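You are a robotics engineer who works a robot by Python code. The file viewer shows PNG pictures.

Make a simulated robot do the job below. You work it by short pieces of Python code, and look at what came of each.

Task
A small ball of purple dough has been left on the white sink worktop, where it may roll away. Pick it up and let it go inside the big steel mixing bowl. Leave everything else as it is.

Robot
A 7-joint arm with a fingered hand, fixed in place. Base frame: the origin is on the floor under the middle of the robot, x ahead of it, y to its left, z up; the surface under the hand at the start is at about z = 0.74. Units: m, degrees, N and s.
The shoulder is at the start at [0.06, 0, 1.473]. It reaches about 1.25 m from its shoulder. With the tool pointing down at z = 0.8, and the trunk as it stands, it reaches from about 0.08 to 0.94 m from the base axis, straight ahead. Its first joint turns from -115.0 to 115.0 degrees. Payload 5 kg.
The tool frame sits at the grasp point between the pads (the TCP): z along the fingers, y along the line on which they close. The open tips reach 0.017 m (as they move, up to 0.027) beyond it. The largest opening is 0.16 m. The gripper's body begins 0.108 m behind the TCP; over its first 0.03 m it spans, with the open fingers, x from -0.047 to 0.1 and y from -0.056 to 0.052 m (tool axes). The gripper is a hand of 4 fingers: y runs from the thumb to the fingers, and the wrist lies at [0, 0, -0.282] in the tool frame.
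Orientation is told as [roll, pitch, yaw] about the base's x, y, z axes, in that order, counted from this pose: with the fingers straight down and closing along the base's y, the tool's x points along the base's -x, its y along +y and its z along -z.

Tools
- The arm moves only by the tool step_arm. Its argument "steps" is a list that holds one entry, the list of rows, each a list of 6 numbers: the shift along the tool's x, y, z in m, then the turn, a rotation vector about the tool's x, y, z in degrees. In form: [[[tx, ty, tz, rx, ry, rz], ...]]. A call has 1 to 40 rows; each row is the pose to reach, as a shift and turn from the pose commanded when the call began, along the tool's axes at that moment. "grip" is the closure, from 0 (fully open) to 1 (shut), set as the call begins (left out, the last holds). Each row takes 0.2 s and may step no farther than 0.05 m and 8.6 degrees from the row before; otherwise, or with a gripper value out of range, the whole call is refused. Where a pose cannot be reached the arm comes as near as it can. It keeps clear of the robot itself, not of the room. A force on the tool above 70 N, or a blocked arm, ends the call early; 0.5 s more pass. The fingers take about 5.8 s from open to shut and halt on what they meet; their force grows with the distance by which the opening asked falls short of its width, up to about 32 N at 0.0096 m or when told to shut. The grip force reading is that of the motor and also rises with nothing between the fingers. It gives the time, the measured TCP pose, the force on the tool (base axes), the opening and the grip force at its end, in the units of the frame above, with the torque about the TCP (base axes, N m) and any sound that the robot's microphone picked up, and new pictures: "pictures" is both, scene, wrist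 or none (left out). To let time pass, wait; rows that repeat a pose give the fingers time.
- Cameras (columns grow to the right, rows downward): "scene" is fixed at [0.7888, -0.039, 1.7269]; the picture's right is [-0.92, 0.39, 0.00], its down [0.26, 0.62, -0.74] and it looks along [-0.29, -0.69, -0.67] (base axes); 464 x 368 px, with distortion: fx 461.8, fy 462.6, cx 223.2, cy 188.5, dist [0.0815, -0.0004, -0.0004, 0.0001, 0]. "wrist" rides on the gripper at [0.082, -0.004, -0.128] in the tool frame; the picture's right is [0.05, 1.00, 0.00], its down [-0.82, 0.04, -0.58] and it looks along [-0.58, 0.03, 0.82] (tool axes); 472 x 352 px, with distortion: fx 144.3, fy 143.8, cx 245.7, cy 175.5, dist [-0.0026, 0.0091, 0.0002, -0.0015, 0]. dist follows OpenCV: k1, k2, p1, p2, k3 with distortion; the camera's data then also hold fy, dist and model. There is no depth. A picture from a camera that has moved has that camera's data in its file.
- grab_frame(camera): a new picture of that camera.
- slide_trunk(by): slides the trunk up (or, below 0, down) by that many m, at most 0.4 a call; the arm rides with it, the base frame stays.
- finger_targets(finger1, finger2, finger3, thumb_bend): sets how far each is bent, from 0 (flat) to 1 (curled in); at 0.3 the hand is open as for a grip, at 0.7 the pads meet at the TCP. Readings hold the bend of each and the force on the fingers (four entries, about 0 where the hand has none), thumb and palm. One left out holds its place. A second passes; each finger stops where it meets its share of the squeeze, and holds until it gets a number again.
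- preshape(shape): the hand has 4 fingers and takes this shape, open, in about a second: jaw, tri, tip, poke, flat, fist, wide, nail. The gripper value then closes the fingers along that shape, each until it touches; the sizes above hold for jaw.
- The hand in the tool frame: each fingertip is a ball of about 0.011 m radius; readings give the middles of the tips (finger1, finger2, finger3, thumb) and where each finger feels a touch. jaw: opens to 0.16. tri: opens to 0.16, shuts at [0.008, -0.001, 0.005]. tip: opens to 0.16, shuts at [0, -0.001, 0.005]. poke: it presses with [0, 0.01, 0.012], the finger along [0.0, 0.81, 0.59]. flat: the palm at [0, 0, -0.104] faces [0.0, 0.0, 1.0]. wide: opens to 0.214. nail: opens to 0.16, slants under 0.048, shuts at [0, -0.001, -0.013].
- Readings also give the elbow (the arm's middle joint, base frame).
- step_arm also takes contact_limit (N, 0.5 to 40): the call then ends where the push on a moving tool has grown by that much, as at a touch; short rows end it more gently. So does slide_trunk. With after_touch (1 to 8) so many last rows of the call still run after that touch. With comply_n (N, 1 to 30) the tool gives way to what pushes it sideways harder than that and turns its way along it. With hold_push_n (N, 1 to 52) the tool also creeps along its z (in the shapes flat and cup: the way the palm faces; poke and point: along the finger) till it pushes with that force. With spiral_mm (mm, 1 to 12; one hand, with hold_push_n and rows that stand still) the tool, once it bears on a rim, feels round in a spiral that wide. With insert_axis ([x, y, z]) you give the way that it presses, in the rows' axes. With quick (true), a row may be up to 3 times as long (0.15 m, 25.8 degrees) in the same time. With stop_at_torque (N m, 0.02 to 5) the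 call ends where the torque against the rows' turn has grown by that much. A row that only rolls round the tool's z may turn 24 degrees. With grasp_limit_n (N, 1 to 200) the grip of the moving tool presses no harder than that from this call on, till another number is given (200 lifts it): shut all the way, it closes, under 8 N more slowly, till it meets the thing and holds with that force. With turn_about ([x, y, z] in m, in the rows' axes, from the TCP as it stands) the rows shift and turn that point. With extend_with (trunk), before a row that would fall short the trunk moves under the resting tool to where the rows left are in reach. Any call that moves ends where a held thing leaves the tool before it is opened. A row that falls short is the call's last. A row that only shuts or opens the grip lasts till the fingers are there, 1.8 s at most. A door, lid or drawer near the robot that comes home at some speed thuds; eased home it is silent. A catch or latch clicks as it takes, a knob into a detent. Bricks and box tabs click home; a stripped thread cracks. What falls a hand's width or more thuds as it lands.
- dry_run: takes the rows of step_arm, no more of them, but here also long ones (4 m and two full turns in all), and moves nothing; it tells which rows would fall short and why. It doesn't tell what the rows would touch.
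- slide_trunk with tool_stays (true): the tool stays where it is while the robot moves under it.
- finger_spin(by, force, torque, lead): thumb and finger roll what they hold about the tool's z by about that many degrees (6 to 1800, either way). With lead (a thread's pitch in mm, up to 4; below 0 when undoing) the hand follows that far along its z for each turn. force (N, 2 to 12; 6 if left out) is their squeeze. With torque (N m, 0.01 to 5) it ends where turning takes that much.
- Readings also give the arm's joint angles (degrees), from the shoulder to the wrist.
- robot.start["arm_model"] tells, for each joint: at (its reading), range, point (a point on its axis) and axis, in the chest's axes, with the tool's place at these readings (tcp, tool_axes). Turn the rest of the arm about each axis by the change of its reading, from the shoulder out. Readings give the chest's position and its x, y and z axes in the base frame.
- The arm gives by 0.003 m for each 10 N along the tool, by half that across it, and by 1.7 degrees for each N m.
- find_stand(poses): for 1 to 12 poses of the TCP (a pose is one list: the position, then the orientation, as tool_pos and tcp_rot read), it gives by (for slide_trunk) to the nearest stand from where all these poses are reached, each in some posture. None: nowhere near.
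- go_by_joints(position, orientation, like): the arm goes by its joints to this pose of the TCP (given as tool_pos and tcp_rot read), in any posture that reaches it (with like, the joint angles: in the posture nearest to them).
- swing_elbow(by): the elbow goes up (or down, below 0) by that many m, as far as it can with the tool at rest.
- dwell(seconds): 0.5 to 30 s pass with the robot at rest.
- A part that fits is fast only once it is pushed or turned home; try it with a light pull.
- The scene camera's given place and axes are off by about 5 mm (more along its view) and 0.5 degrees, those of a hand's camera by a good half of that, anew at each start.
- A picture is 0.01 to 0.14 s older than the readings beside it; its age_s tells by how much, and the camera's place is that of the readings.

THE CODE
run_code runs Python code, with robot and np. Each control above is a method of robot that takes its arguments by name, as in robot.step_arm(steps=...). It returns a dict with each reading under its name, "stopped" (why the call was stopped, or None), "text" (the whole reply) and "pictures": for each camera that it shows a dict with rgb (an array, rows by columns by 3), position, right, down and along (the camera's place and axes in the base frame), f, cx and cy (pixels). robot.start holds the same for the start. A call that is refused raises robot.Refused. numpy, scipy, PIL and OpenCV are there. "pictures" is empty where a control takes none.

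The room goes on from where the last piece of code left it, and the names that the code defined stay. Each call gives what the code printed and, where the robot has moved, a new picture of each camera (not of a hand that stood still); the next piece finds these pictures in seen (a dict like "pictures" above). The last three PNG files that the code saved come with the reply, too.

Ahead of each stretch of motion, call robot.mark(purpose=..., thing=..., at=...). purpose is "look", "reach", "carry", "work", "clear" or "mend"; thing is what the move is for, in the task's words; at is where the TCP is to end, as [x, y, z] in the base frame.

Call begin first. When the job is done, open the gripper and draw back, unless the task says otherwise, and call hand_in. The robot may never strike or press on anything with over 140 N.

Request:
begin()

```text
The code runs in /workdir/runs/start0.
time_s: 0.0
tool_pos: [0.165, -0.6444, 1.3174]
tcp_rot: [-0.1, 0.1, 0.0]
force: [0.4, 0.1, -0.3]
ft_torque: [0.0, 0.0, 0.01]
grip_width: 0.1598
finger_force: 0.1
shape: jaw
bend: [0.3, 0.3, 0.3, 0.3]
finger forces: [0.0, 0.1, 0.0, 0.0, 0.1, 0.0]
fingertips: [[0.0299, 0.0908, 0.0068], [0.0002, 0.0903, 0.0079], [-0.0305, 0.09, 0.0072], [0.0003, -0.0917, 0.0042]]
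joint angles: [96.4, 31.6, 20.6, 103.0, -14.4, 48.0, -159.0]
elbow: [0.0411, -0.2967, 1.877]
trunk travel left (down, up): [-0.828, 0.162]
chest position: [0.0008, -0.0001, 1.4715]
chest axes: [[1.0, -0.0002, 0.0], [0.0002, 1.0, 0.0002], [0.0, -0.0002, 1.0]]
at 0 s; pictures: scene, wrist
```

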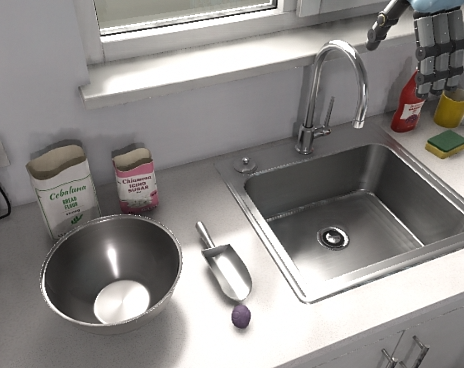

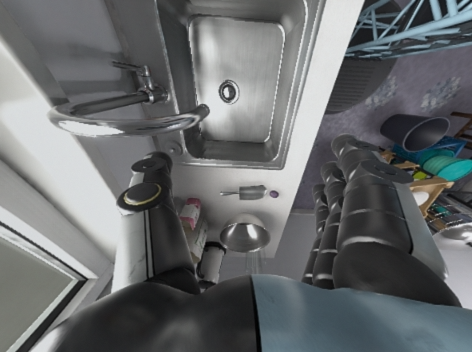

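```python
from PIL import Image
import cv2
s=robot.start
print({k:v for k,v in s.items() if k not in('pictures','text')})
for c,p in s['pictures'].items():
    print(c,{k:v for k,v in p.items() if k!='rgb'})
    im=Image.fromarray(p['rgb']); im.resize((im.width*3,im.height*3),Image.LANCZOS).save(c+'.png')
```

```text
{'stopped': None, 'time_s': 0.0, 'tool_pos': [0.165, -0.6444, 1.3174], 'tcp_rot': [-0.1, 0.1, 0.0], 'force': [0.4, 0.1, -0.3], 'ft_torque': [0.0, 0.0, 0.01], 'grip_width': 0.1598, 'finger_force': 0.1, 'shape': 'jaw', 'bend': [0.3, 0.3, 0.3, 0.3], 'finger forces': [0.0, 0.1, 0.0, 0.0, 0.1, 0.0], 'fingertips': [[0.0299, 0.0908, 0.0068], [0.0002, 0.0903, 0.0079], [-0.0305, 0.09, 0.0072], [0.0003, -0.0917, 0.0042]], 'joint angles': [96.4, 31.6, 20.6, 103.0, -14.4, 48.0, -159.0], 'elbow': [0.0411, -0.2967, 1.877], 'trunk travel left (down, up)': [-0.828, 0.162], 'chest position': [0.0008, -0.0001, 1.4715], 'chest axes': [[1.0, -0.0002, 0.0], [0.0002, 1.0, 0.0002], [0.0, -0.0002, 1.0]], 'arm_model': {'at': [96.45, 31.63, 20.57, 102.98, -14.38, 47.95, -158.99], 'range': [[-112.0, 112.0], [-18.0, 155.0], [-147.0, 147.0], [2.0, 147.0], [-164.0, 164.0], [-115.0, 115.0], [-172.0, 172.0]], 'point': [[0.06, 0.0003, -0.0999], [0.06, 0.0003, 0.0001], [0.0512, -0.0778, 0.1276], [0.0418, -0.2957, 0.4039], [0.0811, -0.428, 0.3363], [0.1645, -0.6452, 0.1265], [0.1645, -0.6453, 0.0565]], 'axis': [[0.0, -0.0002, -1.0], [0.9937, -0.1123, 0.0], [-0.0589, -0.521, 0.8515], [0.9639, 0.1921, 0.1842], [0.2662, -0.6934, -0.6696], [0.9335, 0.3587, -0.0003], [-0.0002, -0.0002, -1.0]], 'slides': [False, False, False, False, False, False, False], 'tcp': [0.1645, -0.6453, -0.1553], 'tool_axes': [[-1.0, -0.0001, 0.0002], [-0.0001, 1.0, -0.0002], [-0.0002, -0.0002, -1.0]]}}
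scene {'position': array([ 0.7888, -0.039 ,  1.7269]), 'right': array([-0.922 ,  0.3871,  0.    ]), 'down': array([ 0.2589,  0.6167, -0.7434]), 'along': array([-0.2878, -0.6854, -0.6689]), 'f': 461.8, 'cx': 223.2, 'cy': 188.5, 'fy': 462.6, 'dist': array([ 0.0815, -0.0004, -0.0004,  0.0001,  0.    ]), 'model': 'radial', 'age_s': 0.108}
wrist {'position': array([ 0.0827, -0.6508,  1.4461]), 'right': array([-4.940e-02,  9.988e-01, -4.000e-04]), 'down': array([0.8152, 0.0406, 0.5777]), 'along': array([ 0.577 ,  0.0282, -0.8163]), 'f': 144.3, 'cx': 245.7, 'cy': 175.5, 'fy': 143.8, 'dist': array([-0.0026,  0.0091,  0.0002, -0.0015,  0.    ]), 'model': 'radial', 'age_s': 0.104}
at 0 s; pictures: scene.png, wrist.png
```

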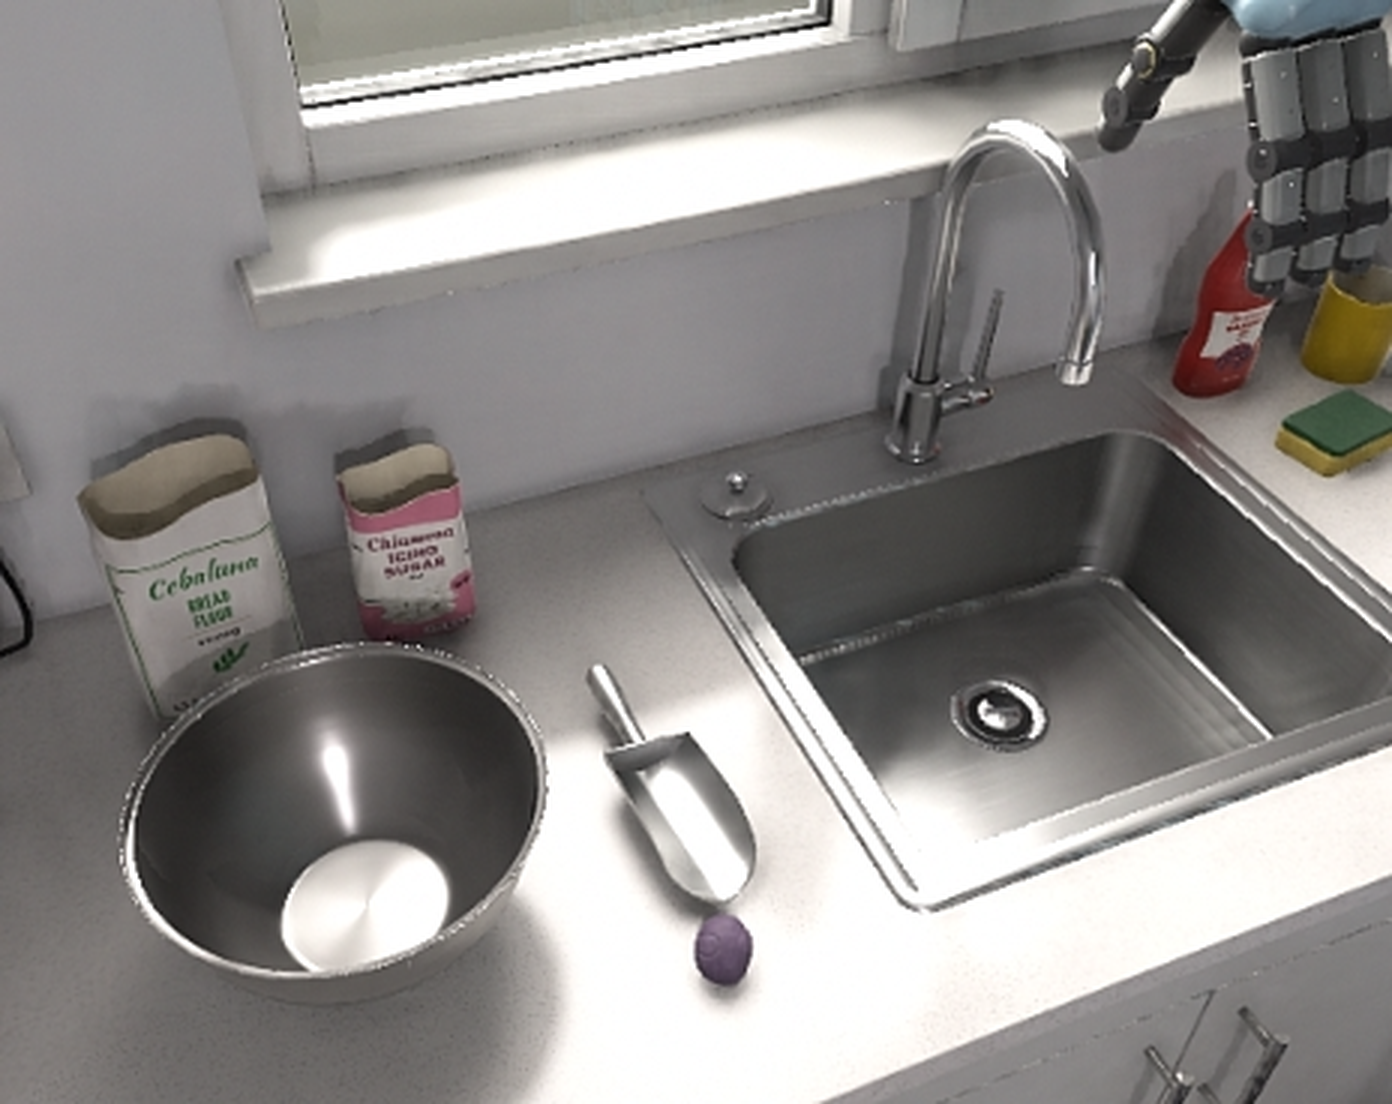

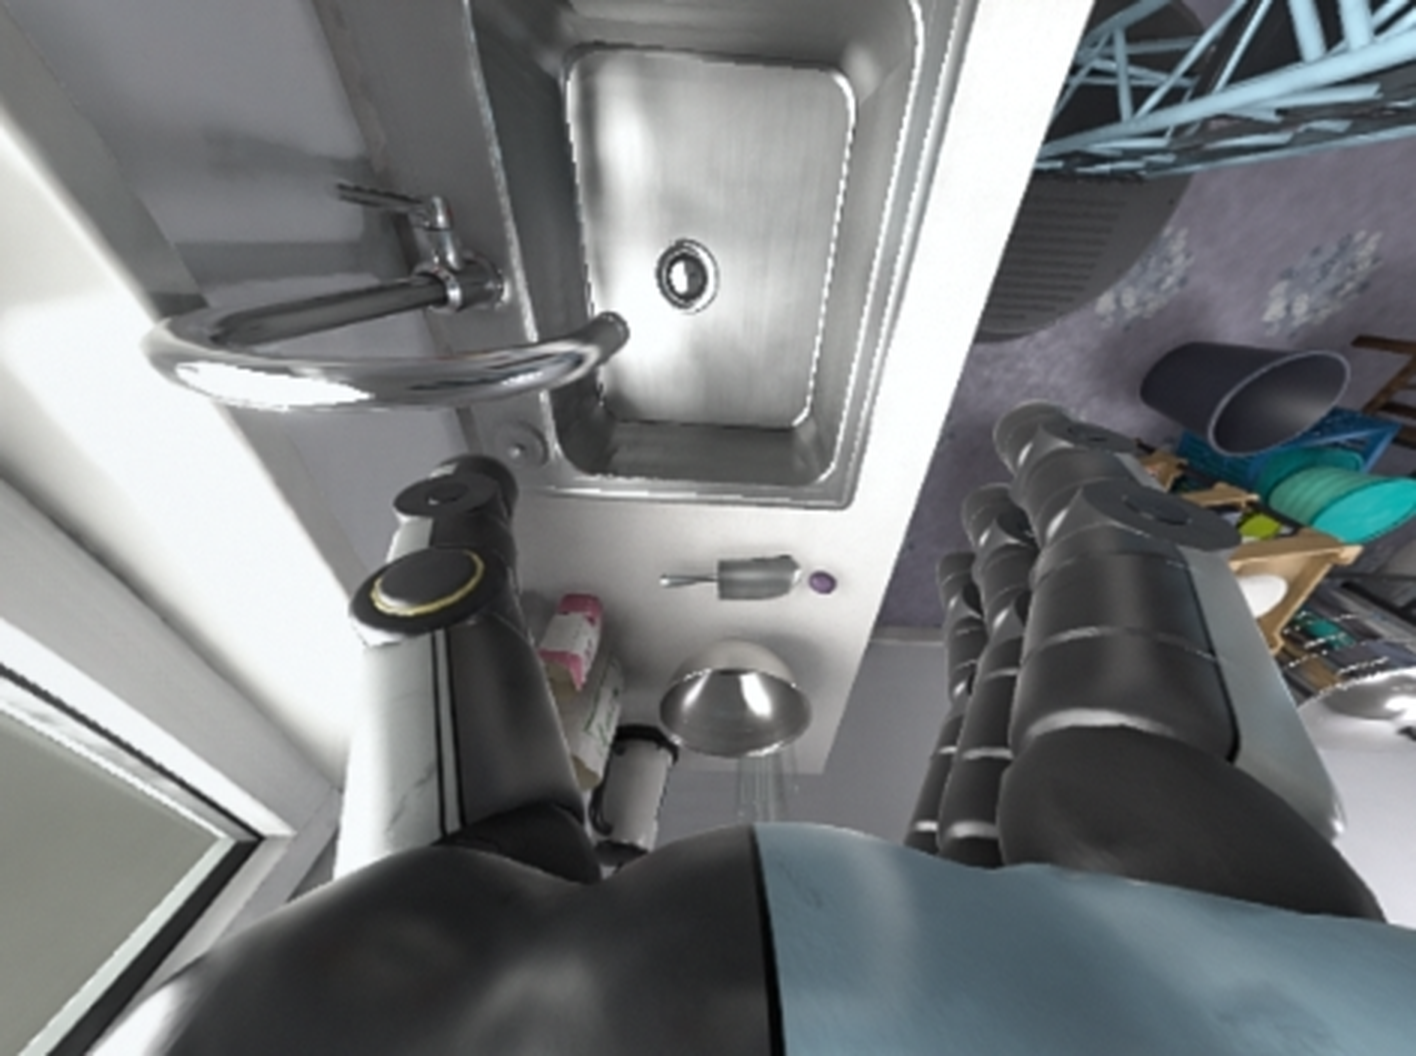

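```python
def ray(p,u,v):
    K=np.array([[p['f'],0,p['cx']],[0,p['fy'],p['cy']],[0,0,1]])
    x,y=cv2.undistortPoints(np.array([[[u,v]]],float),K,np.array(p['dist'],float))[0,0]
    d=x*np.array(p['right'])+y*np.array(p['down'])+np.array(p['along'])
    return np.array(p['position']),d/np.linalg.norm(d)
def proj(p,X):
    K=np.array([[p['f'],0,p['cx']],[0,p['fy'],p['cy']],[0,0,1]])
    X=np.atleast_2d(X)-p['position']
    C=X@np.array([p['right'],p['down'],p['along']]).T
    return cv2.projectPoints(C.reshape(-1,1,3).astype(float),np.zeros(3),np.zeros(3),K,np.array(p['dist'],float))[0][:,0]
def tri(*rs):
    A=np.zeros((3,3));b=np.zeros(3)
    for o,d in rs:
        M=np.eye(3)-np.outer(d,d);A+=M;b+=M@o
    X=np.linalg.solve(A,b)
    return X,[round(float(np.linalg.norm(np.cross(X-o,d))),4) for o,d in rs]
def onz(p,u,v,z):
    o,d=ray(p,u,v);return o+d*(z-o[2])/d[2]
def crop(p,box,k,name):
    im=Image.fromarray(p['rgb']).crop(box);im.resize((im.width*k,im.height*k),Image.BICUBIC).save(name)
np.set_printoptions(precision=4,suppress=True)
S0=s['pictures']['scene'];W0=s['pictures']['wrist']
f=lambda a:(a+.5)/3-.5
for n,a,b in [('ball',(723,949),(822,582)),('drain',(1000,714),(686,275)),('sinkcorner',(918,908),(850,506)),('plug',(738,481),(516,450)),('spout',(1073,378),(612,325)),('handle end',(598,671),(665,581))]:
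    print(n,tri(ray(S0,f(a[0]),f(a[1])),ray(W0,f(b[0]),f(b[1]))))
crop(S0,(180,210,290,345),8,'a.png');crop(W0,(205,165,305,265),10,'b.png')
```

```text
ball (array([ 0.5556, -0.4952,  0.9261]), [0.0047, 0.0047])
drain (array([ 0.1532, -0.7281,  0.7415]), [0.009, 0.009])
sinkcorner (array([ 0.4154, -0.4773,  0.9167]), [0.0067, 0.0067])
plug (array([ 0.3426, -0.9319,  0.9301]), [0.0059, 0.0059])
spout (array([ 0.1509, -0.7426,  1.1116]), [0.0063, 0.0063])
handle end (array([ 0.5499, -0.7458,  0.9438]), [0.0045, 0.0045])
at 0 s; pictures: a.png, b.png
```

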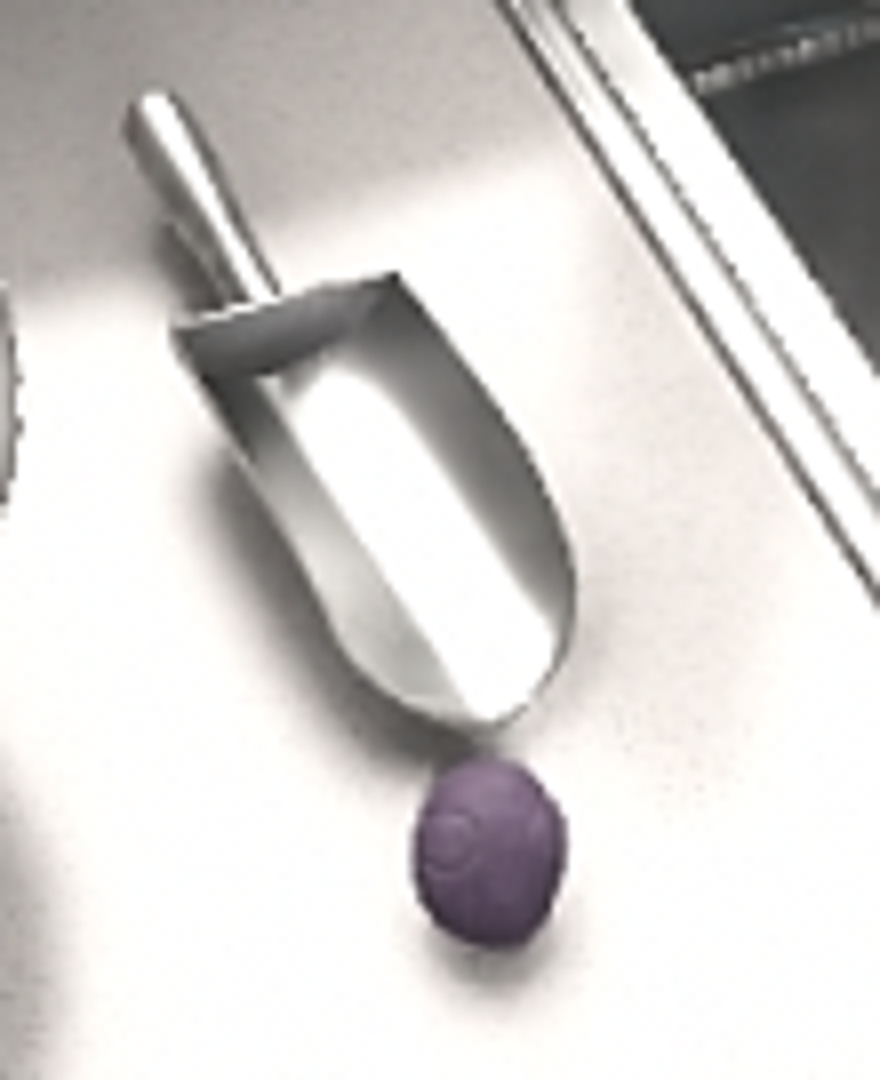

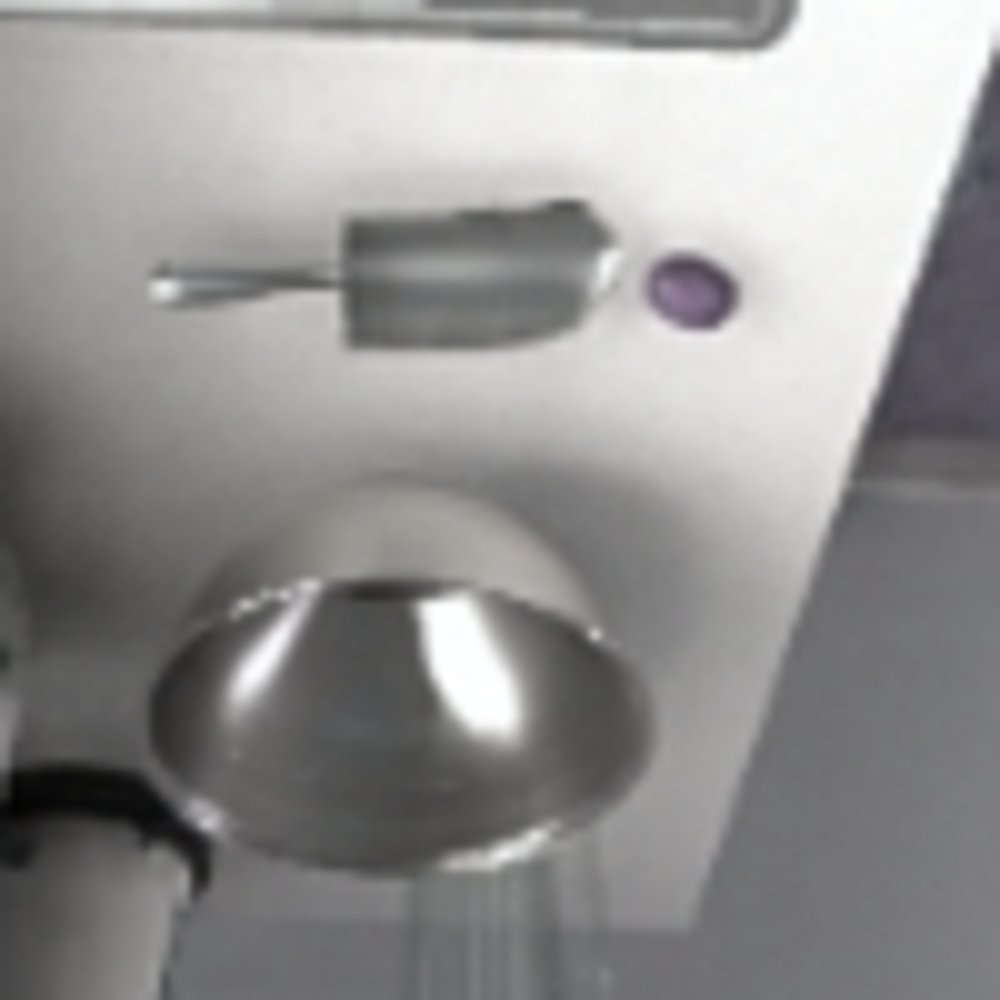

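```python
from scipy.optimize import least_squares
from scipy.spatial.transform import Rotation as Rot, Slerp
rimS=[(f(a),f(b)) for a,b in [(121,850),(140,765),(200,700),(290,655),(370,644),(450,658),(520,705),(547,775),(530,850),(470,922),(390,965),(310,979),(220,965),(150,918)]]
rimW=[(205+(a+.5)/10-.5,165+(b+.5)/10-.5) for a,b in [(150,715),(185,645),(250,600),(380,578),(500,590),(595,632),(655,720),(620,790),(520,850),(400,872),(290,860),(200,815)]]
def res(q):
    return [np.linalg.norm(onz(p,u,v,q[2])[:2]-q[:2])-q[3] for p,L in((S0,rimS),(W0,rimW)) for u,v in L]
r=least_squares(res,[.8,-.63,1.03,.14]);print(r.x,np.round(r.fun,3))
for z in(.905,.915):
    print(z,'bottom',onz(S0,f(366),f(908),z),onz(S0,f(283),f(915),z),onz(S0,f(449),f(900),z))
    print('lip',onz(S0,180+490/8,210+725/8,z),onz(W0,205+62,165+26,z))
    print('edge',onz(S0,f(850),f(1095),z),onz(S0,f(1380),f(880),z))
print('scoop back corners',tri(ray(S0,180+397/8-.5,210+272/8-.5),ray(W0,205+34.3-.5,165+22-.5)),tri(ray(S0,180+170/8-.5,210+322/8-.5),ray(W0,205+35-.5,165+35-.5)))
for poses in ([[.556,-.49,.93,0,0,-80]],[[.8,-.63,.96,0,0,-80]],[[.8,-.63,1.12,0,0,-80]],[[.78,-.61,.96,0,0,-80]]):
    print(poses,robot.find_stand(poses=poses)['text'])
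```

```text
[ 0.7632 -0.6285  1.037   0.1295] [ 0.002  0.005  0.006  0.006  0.003  0.    -0.001 -0.003 -0.003 -0.001
 -0.    -0.001 -0.002 -0.001 -0.009 -0.004  0.002  0.002  0.003  0.003
  0.004 -0.001 -0.002  0.    -0.001 -0.007]
0.905 bottom [ 0.766  -0.6376  0.905 ] [ 0.8193 -0.6546  0.905 ] [ 0.7117 -0.6213  0.905 ]
lip [ 0.5357 -0.5443  0.905 ] [ 0.5546 -0.5215  0.905 ]
edge [ 0.5216 -0.389   0.905 ] [ 0.1064 -0.3901  0.905 ]
0.915 bottom [ 0.7663 -0.6303  0.915 ] [ 0.8189 -0.6471  0.915 ] [ 0.7126 -0.6142  0.915 ]
lip [ 0.5388 -0.5382  0.915 ] [ 0.5459 -0.5239  0.915 ]
edge [ 0.5249 -0.3847  0.915 ] [ 0.1147 -0.3858  0.915 ]
scoop back corners (array([ 0.5076, -0.6652,  0.9396]), [0.0047, 0.0047]) (array([ 0.5766, -0.6602,  0.954 ]), [0.0054, 0.0054])
[[0.556, -0.49, 0.93, 0, 0, -80]] by: 0.0
[[0.8, -0.63, 0.96, 0, 0, -80]] by: None
[[0.8, -0.63, 1.12, 0, 0, -80]] by: None
[[0.78, -0.61, 0.96, 0, 0, -80]] by: None
at 0 s; pictures: scene, wrist
```

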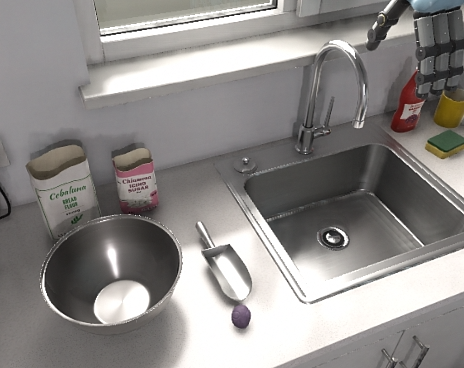

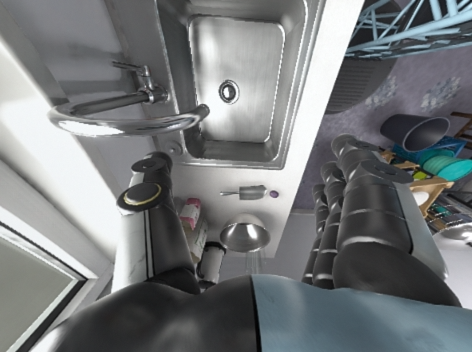

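```python
R0=np.diag([-1.,1,-1])
def Rof(rpy): return Rot.from_euler('xyz',rpy,degrees=True).as_matrix()@R0
def rpyof(R): return Rot.from_matrix(R@R0.T).as_euler('xyz',degrees=True)
def lean(yaw,t,out=np.array([.745,-.667,0])):
    ax=np.cross([0,0,-1],out);ax/=np.linalg.norm(ax)
    return Rot.from_rotvec(ax*np.radians(t)).as_matrix()@Rof([0,0,yaw])
def rows(p0,Ra,poses):
    return [[*map(float,Ra.T@(np.array(p)-p0)),*map(float,Rot.from_matrix(Ra.T@R).as_rotvec(degrees=True))] for p,R in poses]
cp=np.array(s['tool_pos']);cR=Rof(s['tcp_rot'])
for t in(8,12,16):
    L=lean(-90,t)
    P=[([.35,-.55,1.27],Rof([0,0,-45])),([.555,-.49,1.03],Rof([0,0,-90])),([.555,-.49,.935],Rof([0,0,-90])),([.57,-.5,1.1],Rof([0,0,-90])),([.755,-.62,1.11],L),([.765,-.63,.965],L)]
    print(t,rpyof(L),robot.dry_run(steps=[rows(cp,cR,P)])['text'])
```

```text
8 [  5.9775  -5.3266 -90.2783] every row is in reach
fingertips at the last pose, as now bent (base frame): [[0.855, -0.601, 0.966], [0.855, -0.631, 0.968], [0.855, -0.661, 0.971], [0.674, -0.631, 0.952]]
12 [  8.9987  -7.9716 -90.6283] every row is in reach
fingertips at the last pose, as now bent (base frame): [[0.855, -0.601, 0.969], [0.855, -0.631, 0.973], [0.855, -0.66, 0.977], [0.675, -0.632, 0.948]]
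16 [ 12.0591 -10.5946 -91.1222] every row is in reach
fingertips at the last pose, as now bent (base frame): [[0.855, -0.601, 0.972], [0.854, -0.63, 0.978], [0.854, -0.66, 0.983], [0.676, -0.633, 0.943]]
at 0 s; pictures: scene, wrist
```

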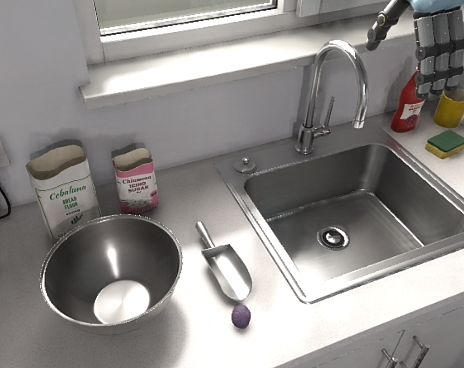

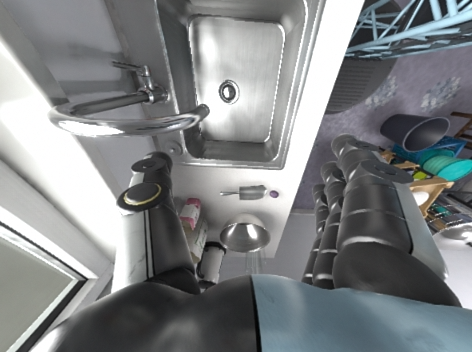

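```python
from math import comb
def path(ctrl,R1,n,ease=True,rwin=(0,1)):
    C=np.array([cp]+[np.array(c,float) for c in ctrl]);m=len(C)-1
    tt=np.linspace(0,1,400)
    B=sum(comb(m,i)*(tt**i*(1-tt)**(m-i))[:,None]*C[i] for i in range(m+1))
    L=np.r_[0,np.cumsum(np.linalg.norm(np.diff(B,axis=0),axis=1))];L/=L[-1]
    sl=Slerp([0,1],Rot.from_matrix([cR,R1]));out=[]
    for k in range(1,n+1):
        u=k/n
        if ease:u=.3*u+.7*(3*u*u-2*u**3)
        w=np.clip((u-rwin[0])/(rwin[1]-rwin[0]),0,1)
        out.append((np.array([np.interp(u,L,B[:,j]) for j in range(3)]),sl(w).as_matrix()))
    return out
def go(P,**kw):
    global cp,cR
    r=robot.step_arm(steps=[rows(cp,cR,P)],**kw)
    if r['stopped']: cp=np.array(r['tool_pos']);cR=Rof(r['tcp_rot'])
    else: cp,cR=np.array(P[-1][0]),P[-1][1]
    print(r['text']);return r
G=Rof([0,0,-90])
robot.mark(purpose='reach',thing='ball of purple dough',at=[.553,-.49,1.01])
r1=go(path([[.36,-.52,1.32],[.553,-.47,1.22],[.553,-.49,1.01]],G,22,rwin=(0.03,.88)),grip=.5,pictures='both')
crop(r1['pictures']['wrist'],(120,40,370,240),5,'a.png');crop(r1['pictures']['scene'],(100,120,340,360),4,'b.png')
```

```text
time_s: 5.0
tool_pos: [0.5535, -0.4895, 1.0102]
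tcp_rot: [0.0, 0.2, -89.9]
force: [-0.3, -0.4, -0.3]
ft_torque: [0.02, 0.05, 0.0]
grip_width: 0.0793
finger_force: 0.0
shape: jaw
bend: [0.5, 0.5, 0.5, 0.5]
finger forces: [0.1, 0.0, 0.0, 0.1, 0.0, 0.0]
fingertips: [[0.0303, 0.0496, 0.0055], [-0.0006, 0.0499, 0.0063], [-0.0299, 0.0502, 0.0062], [-0.0004, -0.0521, 0.0042]]
joint angles: [43.8, 59.9, -1.4, 93.8, 3.0, 26.6, -47.3]
elbow: [0.3864, -0.3148, 1.6855]
joints allow a turn about the tool's z of: [260.0, -170.0]
trunk travel left (down, up): [-0.828, 0.162]
chest position: [0.0008, 0.0001, 1.4715]
chest axes: [[1.0, 0.0, 0.0], [0.0, 1.0, 0.0001], [0.0, -0.0001, 1.0]]
at 5 s; pictures: scene, wrist, a.png, b.png
```

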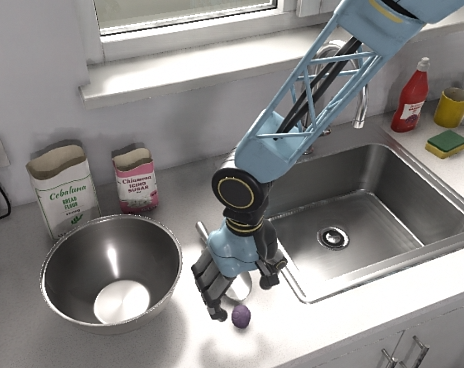

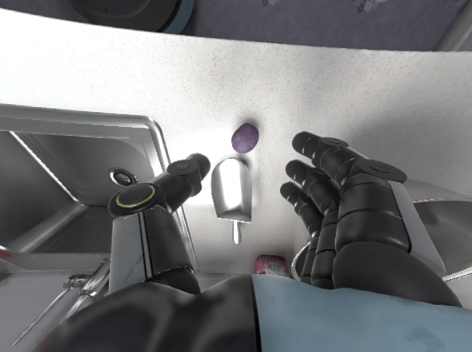

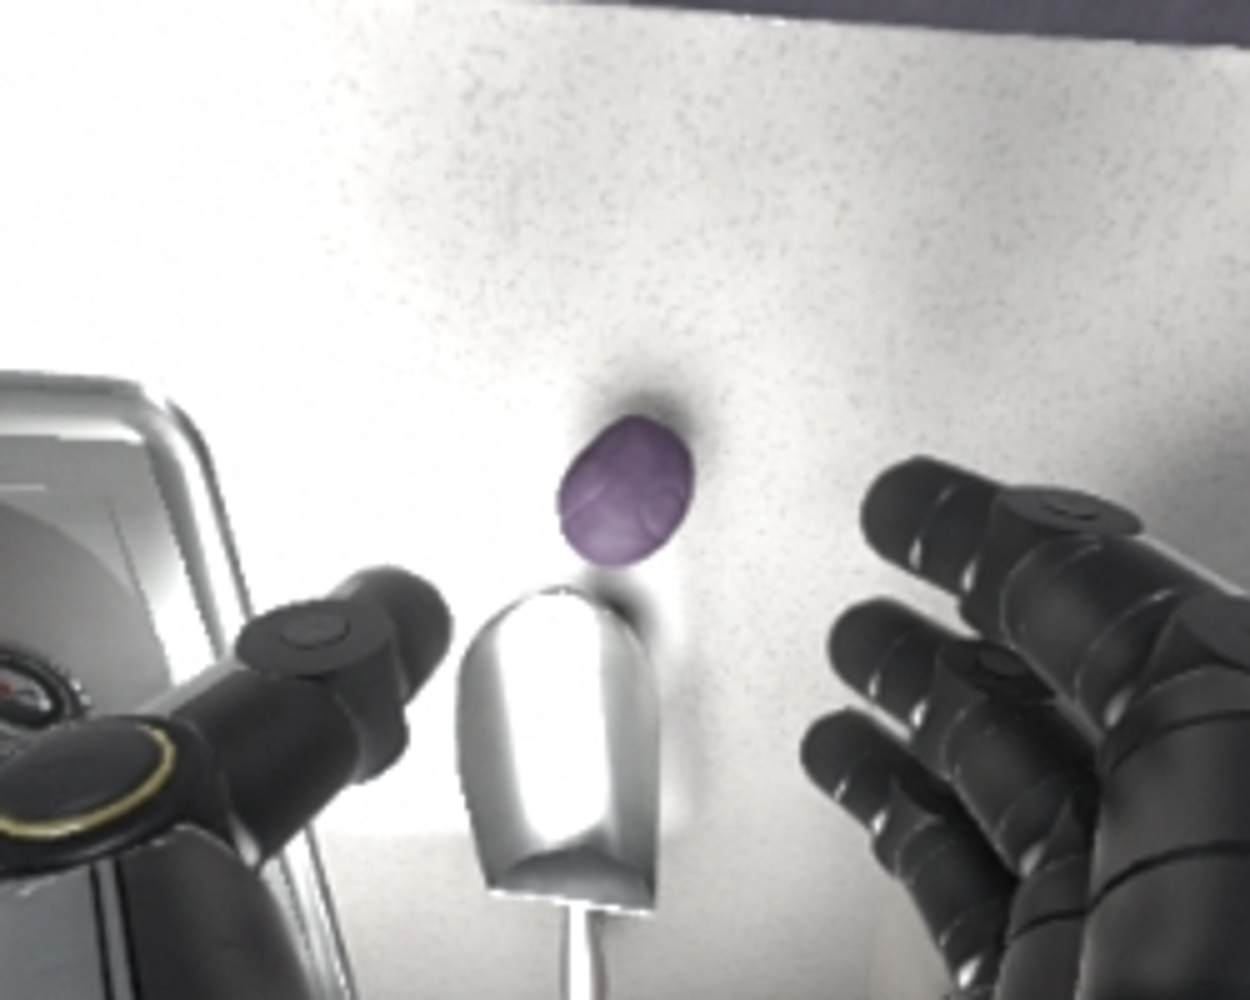

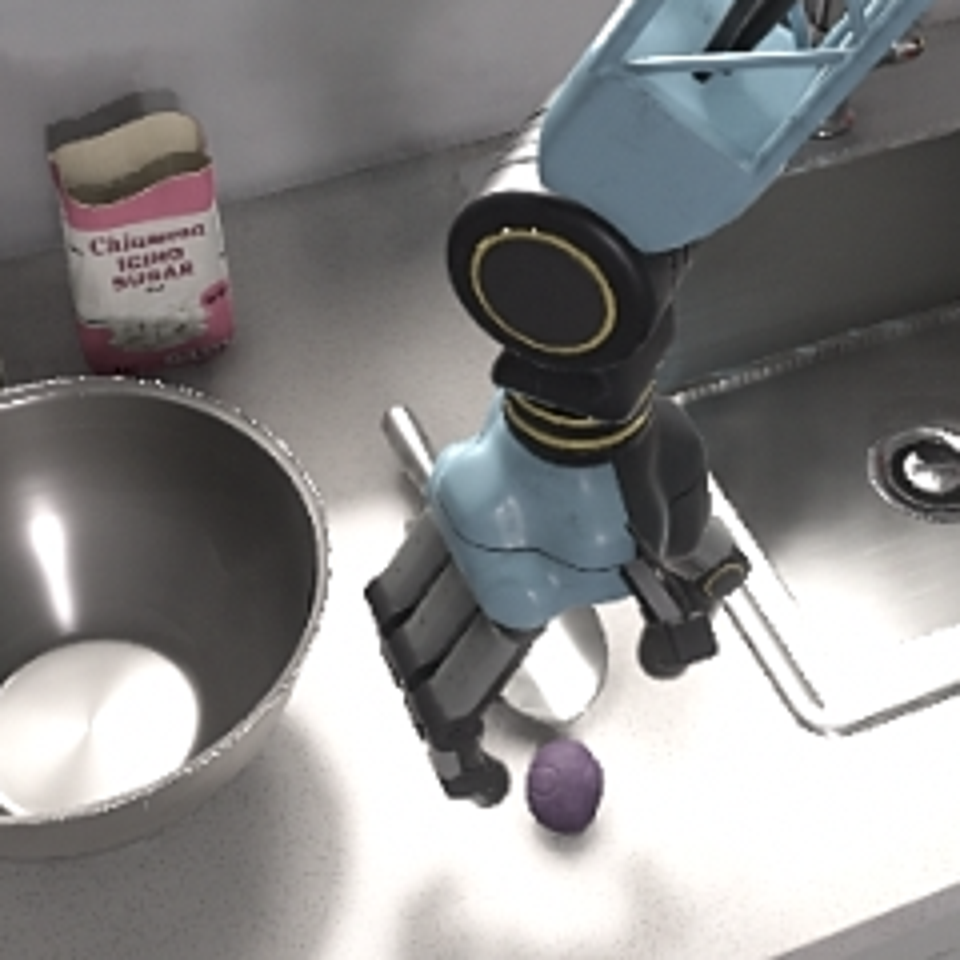

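```python
W1=seen['wrist'];S1=seen['scene']
def blob(p,box):
    a=p['rgb'][box[1]:box[3],box[0]:box[2]].astype(float);k=6
    a=cv2.resize(a,None,fx=k,fy=k,interpolation=cv2.INTER_CUBIC)
    m=((a[...,2]-a[...,1])>8)&(a[...,1]<150)
    n,l,st,c=cv2.connectedComponentsWithStats(m.astype(np.uint8));i=1+np.argmax(st[1:,4])
    ct=max(cv2.findContours((l==i).astype(np.uint8),cv2.RETR_EXTERNAL,cv2.CHAIN_APPROX_NONE)[0],key=len)
    (u,v),(A,B),an=cv2.fitEllipse(ct)
    return (box[0]+(u+.5)/k-.5,box[1]+(v+.5)/k-.5),(A/k,B/k),an
b0=blob(S0,(220,295,262,340));b1=blob(W0,(262,184,286,204));b2=blob(W1,(222,112,268,160));print(b0,b1,b2)
ra,rb,rc=ray(S0,*b0[0]),ray(W0,*b1[0]),ray(W1,*b2[0])
print(tri(ra,rb,rc),tri(rb,rc),tri(ra,rc))
for z in(.915,.925,.935):
    X=onz(W1,*b2[0],z);d=(X-W1['position'])@W1['along'];print(X,np.array(b2[1])*d/144, np.array(b0[1])*((X-S0['position'])@S0['along'])/462)
g=lambda a,b:(120+(a+.5)/5-.5,40+(b+.5)/5-.5)
print('corner',tri(ray(W0,f(850),f(506)),ray(W1,*g(168,392))))
print('scoop',tri(ray(W0,205+34.3-.5,165+22-.5),ray(W1,*g(488,892))),tri(ray(W0,205+35-.5,165+35-.5),ray(W1,*g(655,913))))
print('lip',tri(ray(S0,180+490/8-.5,210+725/8-.5),ray(W1,*g(562,588))),onz(W1,*g(562,588),.915),onz(W1,*g(562,588),.93))
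Rm=Rof(r1['tcp_rot']);T=np.array(r1['tool_pos'])+np.array(r1['fingertips'])@Rm.T
print((proj(W1,T)-[120,40]+.5)*5,(proj(S1,T)-[100,120]+.5)*4)
for z in(.89,.9,.91,.92): print(z,'edge',onz(W1,*g(625,10),z),onz(W1,*g(1100,39),z),onz(W0,f(1040),f(140),z),onz(W0,f(875),f(620),z),onz(S0,f(850),f(1095),z))
```

```text
((240.62200164794922, 315.8465576171875), (18.657516479492188, 23.529139200846355), 178.67184448242188) ((273.5519612630208, 193.8003953297933), (6.70327631632487, 9.118726094563803), 109.92631530761719) ((244.83338928222656, 138.0405044555664), (24.80341339111328, 31.439849853515625), 31.768186569213867)
(array([ 0.5545, -0.4939,  0.9259]), [0.0067, 0.0022, 0.0045]) (array([ 0.5525, -0.4913,  0.9251]), [0.0012, 0.0012]) (array([ 0.5549, -0.4957,  0.9242]), [0.0056, 0.0056])
[ 0.552 -0.494  0.915] [0.0398 0.0505] [0.0373 0.047 ]
[ 0.5518 -0.4903  0.925 ] [0.0381 0.0483] [0.0369 0.0465]
[ 0.5517 -0.4866  0.935 ] [0.0363 0.046 ] [0.0365 0.0461]
corner (array([ 0.4135, -0.4714,  0.9123]), [0.0004, 0.0004])
scoop (array([ 0.5023, -0.6617,  0.9415]), [0.0002, 0.0002]) (array([ 0.5722, -0.6562,  0.9534]), [0.0, 0.0])
lip (array([ 0.531 , -0.5481,  0.8915]), [0.0054, 0.0054]) [ 0.5314 -0.5298  0.915 ] [ 0.5326 -0.5218  0.93  ]
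[[896.4498 499.8075]
 [859.4522 633.5674]
 [832.3749 736.6648]
 [386.2475 615.7396]] [[514.3047 794.5299]
 [486.8243 740.4467]
 [462.0356 690.7386]
 [686.7088 665.8967]]
0.89 edge [ 0.5457 -0.3766  0.89  ] [ 0.6685 -0.376   0.89  ] [ 0.0062 -0.3649  0.89  ] [ 0.674 -0.367  0.89 ] [ 0.5168 -0.3954  0.89  ]
0.9 edge [ 0.5459 -0.378   0.9   ] [ 0.6637 -0.3774  0.9   ] [ 0.0076 -0.37    0.9   ] [ 0.6634 -0.3721  0.9   ] [ 0.52   -0.3911  0.9   ]
0.91 edge [ 0.546  -0.3793  0.91  ] [ 0.6589 -0.3788  0.91  ] [ 0.0089 -0.3752  0.91  ] [ 0.6528 -0.3773  0.91  ] [ 0.5233 -0.3869  0.91  ]
0.92 edge [ 0.5462 -0.3807  0.92  ] [ 0.6541 -0.3802  0.92  ] [ 0.0103 -0.3803  0.92  ] [ 0.6421 -0.3824  0.92  ] [ 0.5265 -0.3826  0.92  ]
at 5 s; pictures: none, as the robot has not moved
```

```python
G=Rof([0,0,-114])
robot.mark(purpose='reach',thing='ball of purple dough',at=[.5535,-.489,.932])
r2=go(path([[.5535,-.489,.932]],G,8,rwin=(0,.8)),grip=.58,contact_limit=5,pictures='both')
crop(r2['pictures']['wrist'],(140,80,360,260),5,'a.png');crop(r2['pictures']['scene'],(140,200,320,368),5,'b.png')
W2=r2['pictures']['wrist'];b3=blob(W2,(205,125,285,205));print(b3);rd=ray(W2,*b3[0]);print(tri(rc,rd),tri(rb,rc,rd))
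```

```text
time_s: 8.7
tool_pos: [0.5539, -0.4896, 0.9315]
tcp_rot: [-0.1, 0.0, -113.8]
force: [0.0, 0.9, -0.4]
ft_torque: [0.0, 0.01, -0.03]
grip_width: 0.0678
finger_force: 0.1
shape: jaw
bend: [0.53, 0.53, 0.53, 0.53]
finger forces: [0.0, 0.0, 0.1, 0.0, 0.1, 0.0]
fingertips: [[0.0305, 0.0432, 0.0056], [0.0001, 0.0446, 0.0057], [-0.0305, 0.0443, 0.0062], [-0.0006, -0.047, 0.004]]
joint angles: [41.0, 67.9, -5.2, 89.6, 12.5, 23.4, -30.6]
elbow: [0.4213, -0.3149, 1.6185]
joints allow a turn about the tool's z of: [240.0, -200.0]
trunk travel left (down, up): [-0.828, 0.162]
chest position: [0.001, -0.0, 1.4715]
chest axes: [[1.0, 0.0, -0.0001], [0.0, 1.0, 0.0001], [0.0001, -0.0001, 1.0]]
((245.35748545328775, 166.22161865234375), (34.27813212076823, 42.155784606933594), 6.787805557250977)
(array([ 0.5524, -0.491 ,  0.9251]), [0.0009, 0.0009]) (array([ 0.5526, -0.4914,  0.9252]), [0.001, 0.0013, 0.0004])
at 9 s; pictures: scene, wrist, a.png, b.png
```

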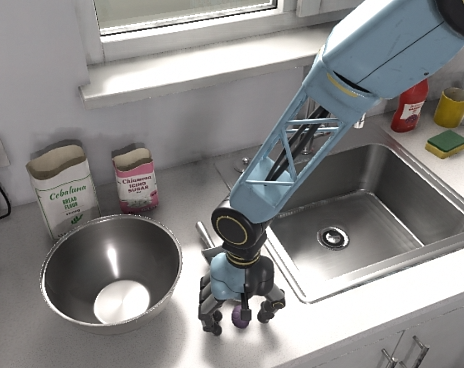

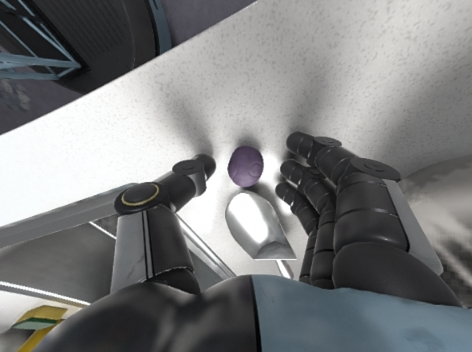

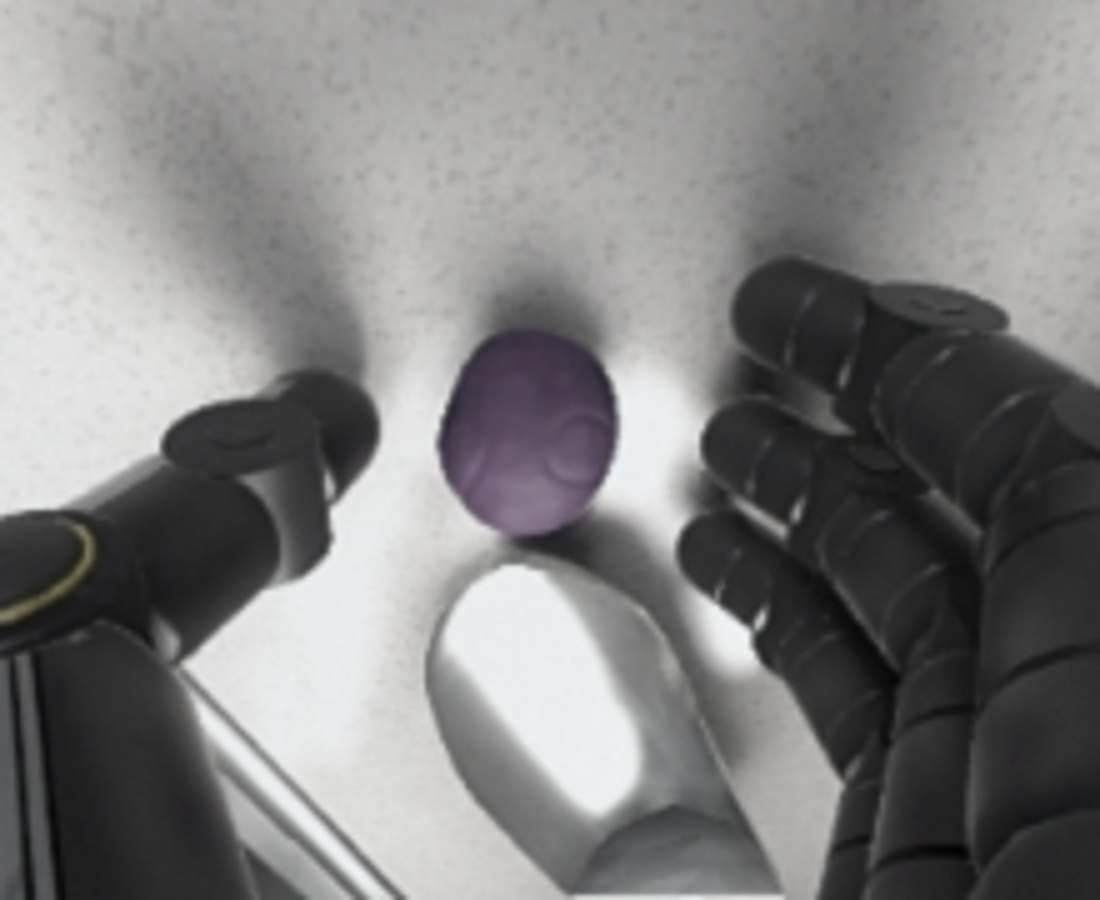

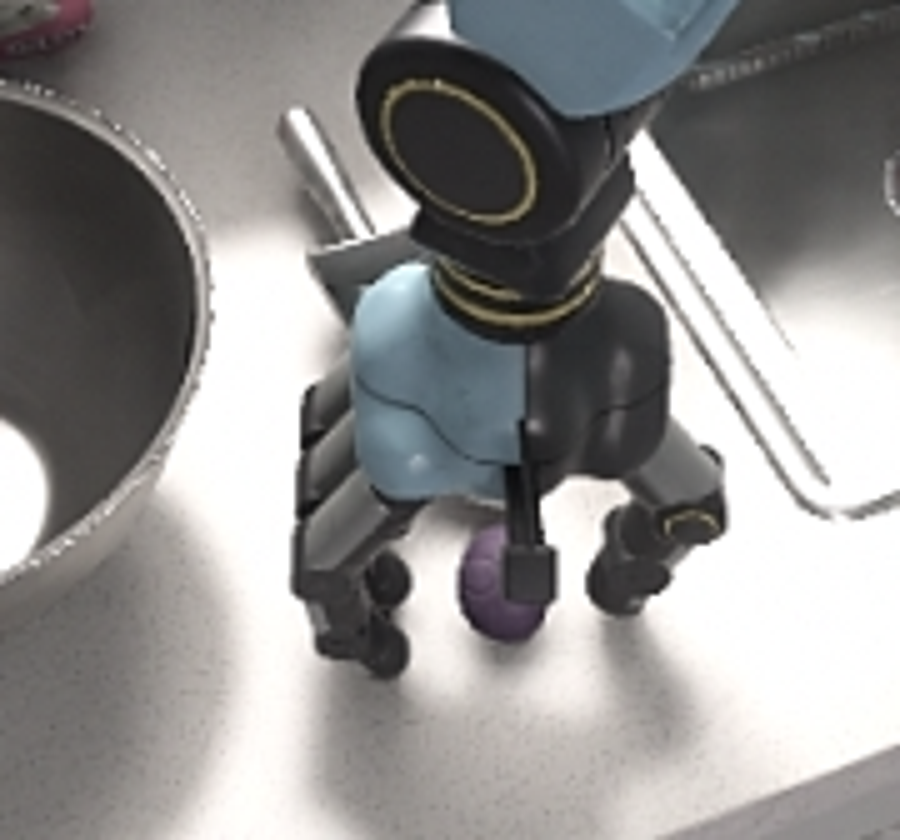

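```python
r3=go([(cp+[0,0,-.001],cR)],grip=1,grasp_limit_n=4,pictures='both')
crop(r3['pictures']['wrist'],(140,80,360,260),5,'a.png');crop(r3['pictures']['scene'],(140,200,320,368),5,'b.png')
```

```text
time_s: 12.1
tool_pos: [0.5518, -0.4902, 0.9303]
tcp_rot: [-0.1, 0.0, -113.8]
force: [1.0, -1.8, 0.1]
ft_torque: [-0.02, 0.0, -0.01]
grip_width: 0.0087
finger_force: 4.3
shape: jaw
bend: [0.72, 0.66, 0.72, 0.65]
finger forces: [0.1, 0.0, 0.0, 0.0, 0.1, 0.0]
fingertips: [[0.0303, 0.0052, 0.0059], [-0.0002, 0.0181, 0.0071], [-0.0295, 0.0052, 0.006], [0.0, -0.0231, 0.0043]]
joint angles: [41.0, 68.0, -5.2, 89.5, 12.4, 23.3, -30.7]
elbow: [0.4198, -0.3148, 1.6198]
joints allow a turn about the tool's z of: [240.0, -200.0]
trunk travel left (down, up): [-0.828, 0.162]
chest position: [0.0009, -0.0001, 1.4715]
chest axes: [[1.0, 0.0, -0.0001], [0.0, 1.0, 0.0002], [0.0001, -0.0002, 1.0]]
at 12 s; pictures: scene, wrist, a.png, b.png
```

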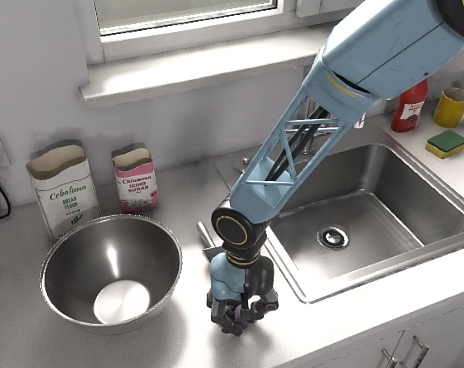

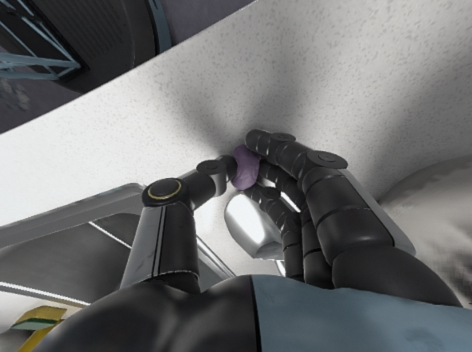

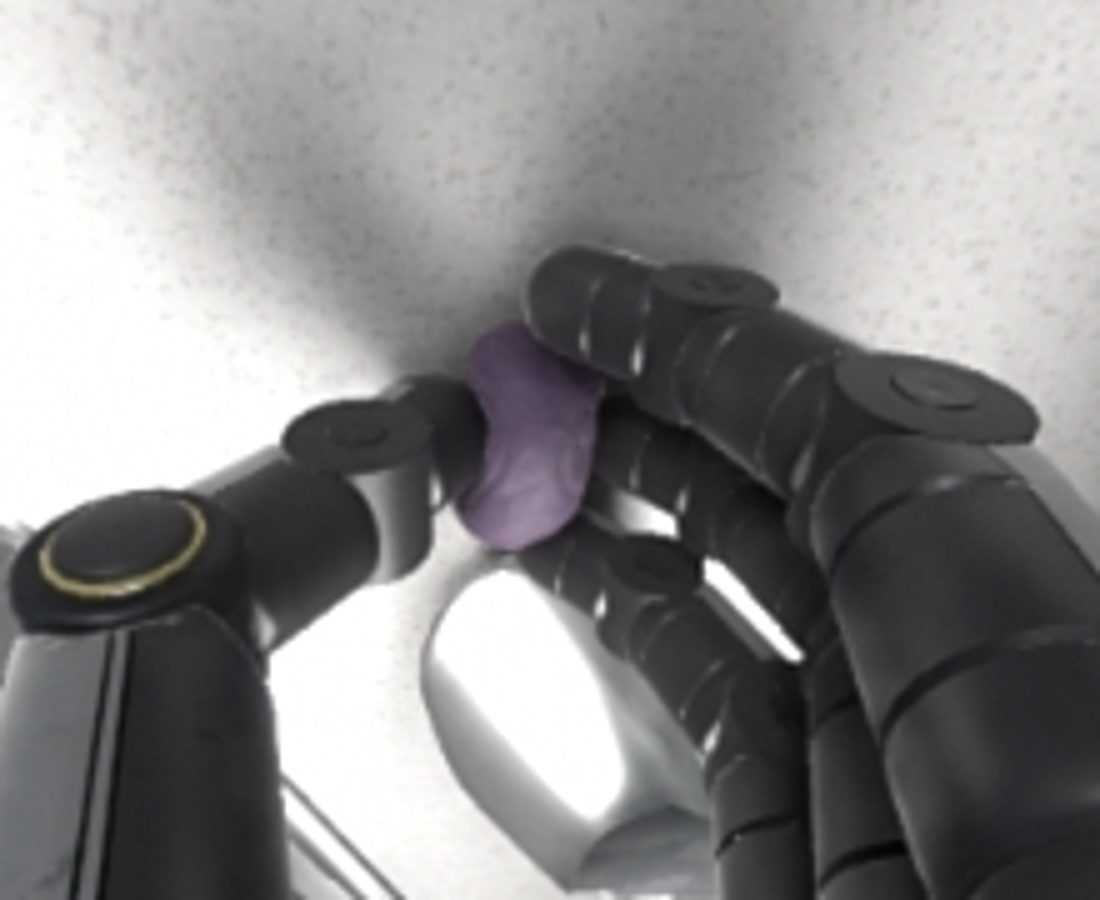

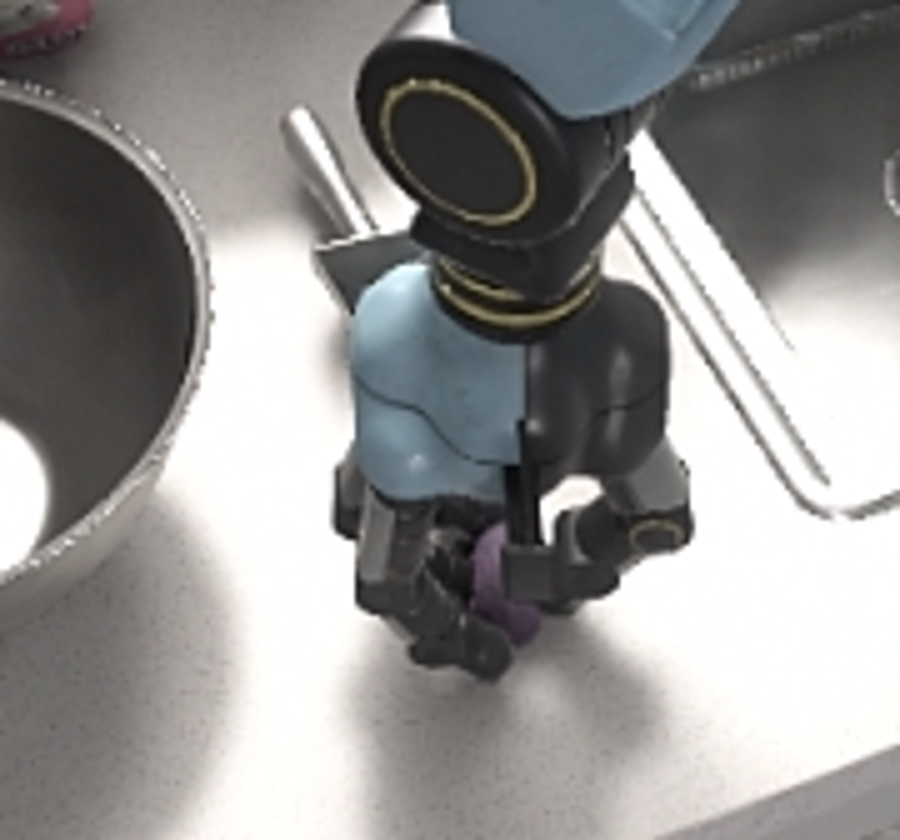

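```python
robot.mark(purpose='carry',thing='ball of purple dough',at=[.762,-.628,.955])
cp=np.array(r3['tool_pos'])
r4=go(path([[.553,-.487,.97],[.556,-.488,1.02]],G,6),grasp_limit_n=2.5,pictures='both')
crop(r4['pictures']['wrist'],(140,80,360,260),5,'a.png');crop(r4['pictures']['scene'],(140,200,320,368),5,'b.png')
```

```text
time_s: 13.8
tool_pos: [0.5572, -0.4881, 1.0214]
tcp_rot: [-0.1, 0.0, -113.8]
force: [-0.1, 0.0, -1.0]
ft_torque: [0.0, 0.0, 0.01]
grip_width: 0.0075
finger_force: 2.6
shape: jaw
bend: [0.72, 0.66, 0.72, 0.65]
finger forces: [0.0, 0.0, 0.1, 0.1, 0.0, 0.1]
fingertips: [[0.0303, 0.0052, 0.0059], [-0.0002, 0.0181, 0.0071], [-0.0295, 0.0052, 0.006], [-0.0004, -0.0225, 0.0038]]
joint angles: [39.9, 59.1, -6.2, 94.1, 11.6, 27.7, -29.7]
elbow: [0.4026, -0.2937, 1.6898]
joints allow a turn about the tool's z of: [240.0, -200.0]
trunk travel left (down, up): [-0.828, 0.162]
chest position: [0.0009, -0.0001, 1.4715]
chest axes: [[1.0, 0.0, -0.0001], [0.0, 1.0, 0.0002], [0.0001, -0.0002, 1.0]]
at 14 s; pictures: scene, wrist, a.png, b.png
```

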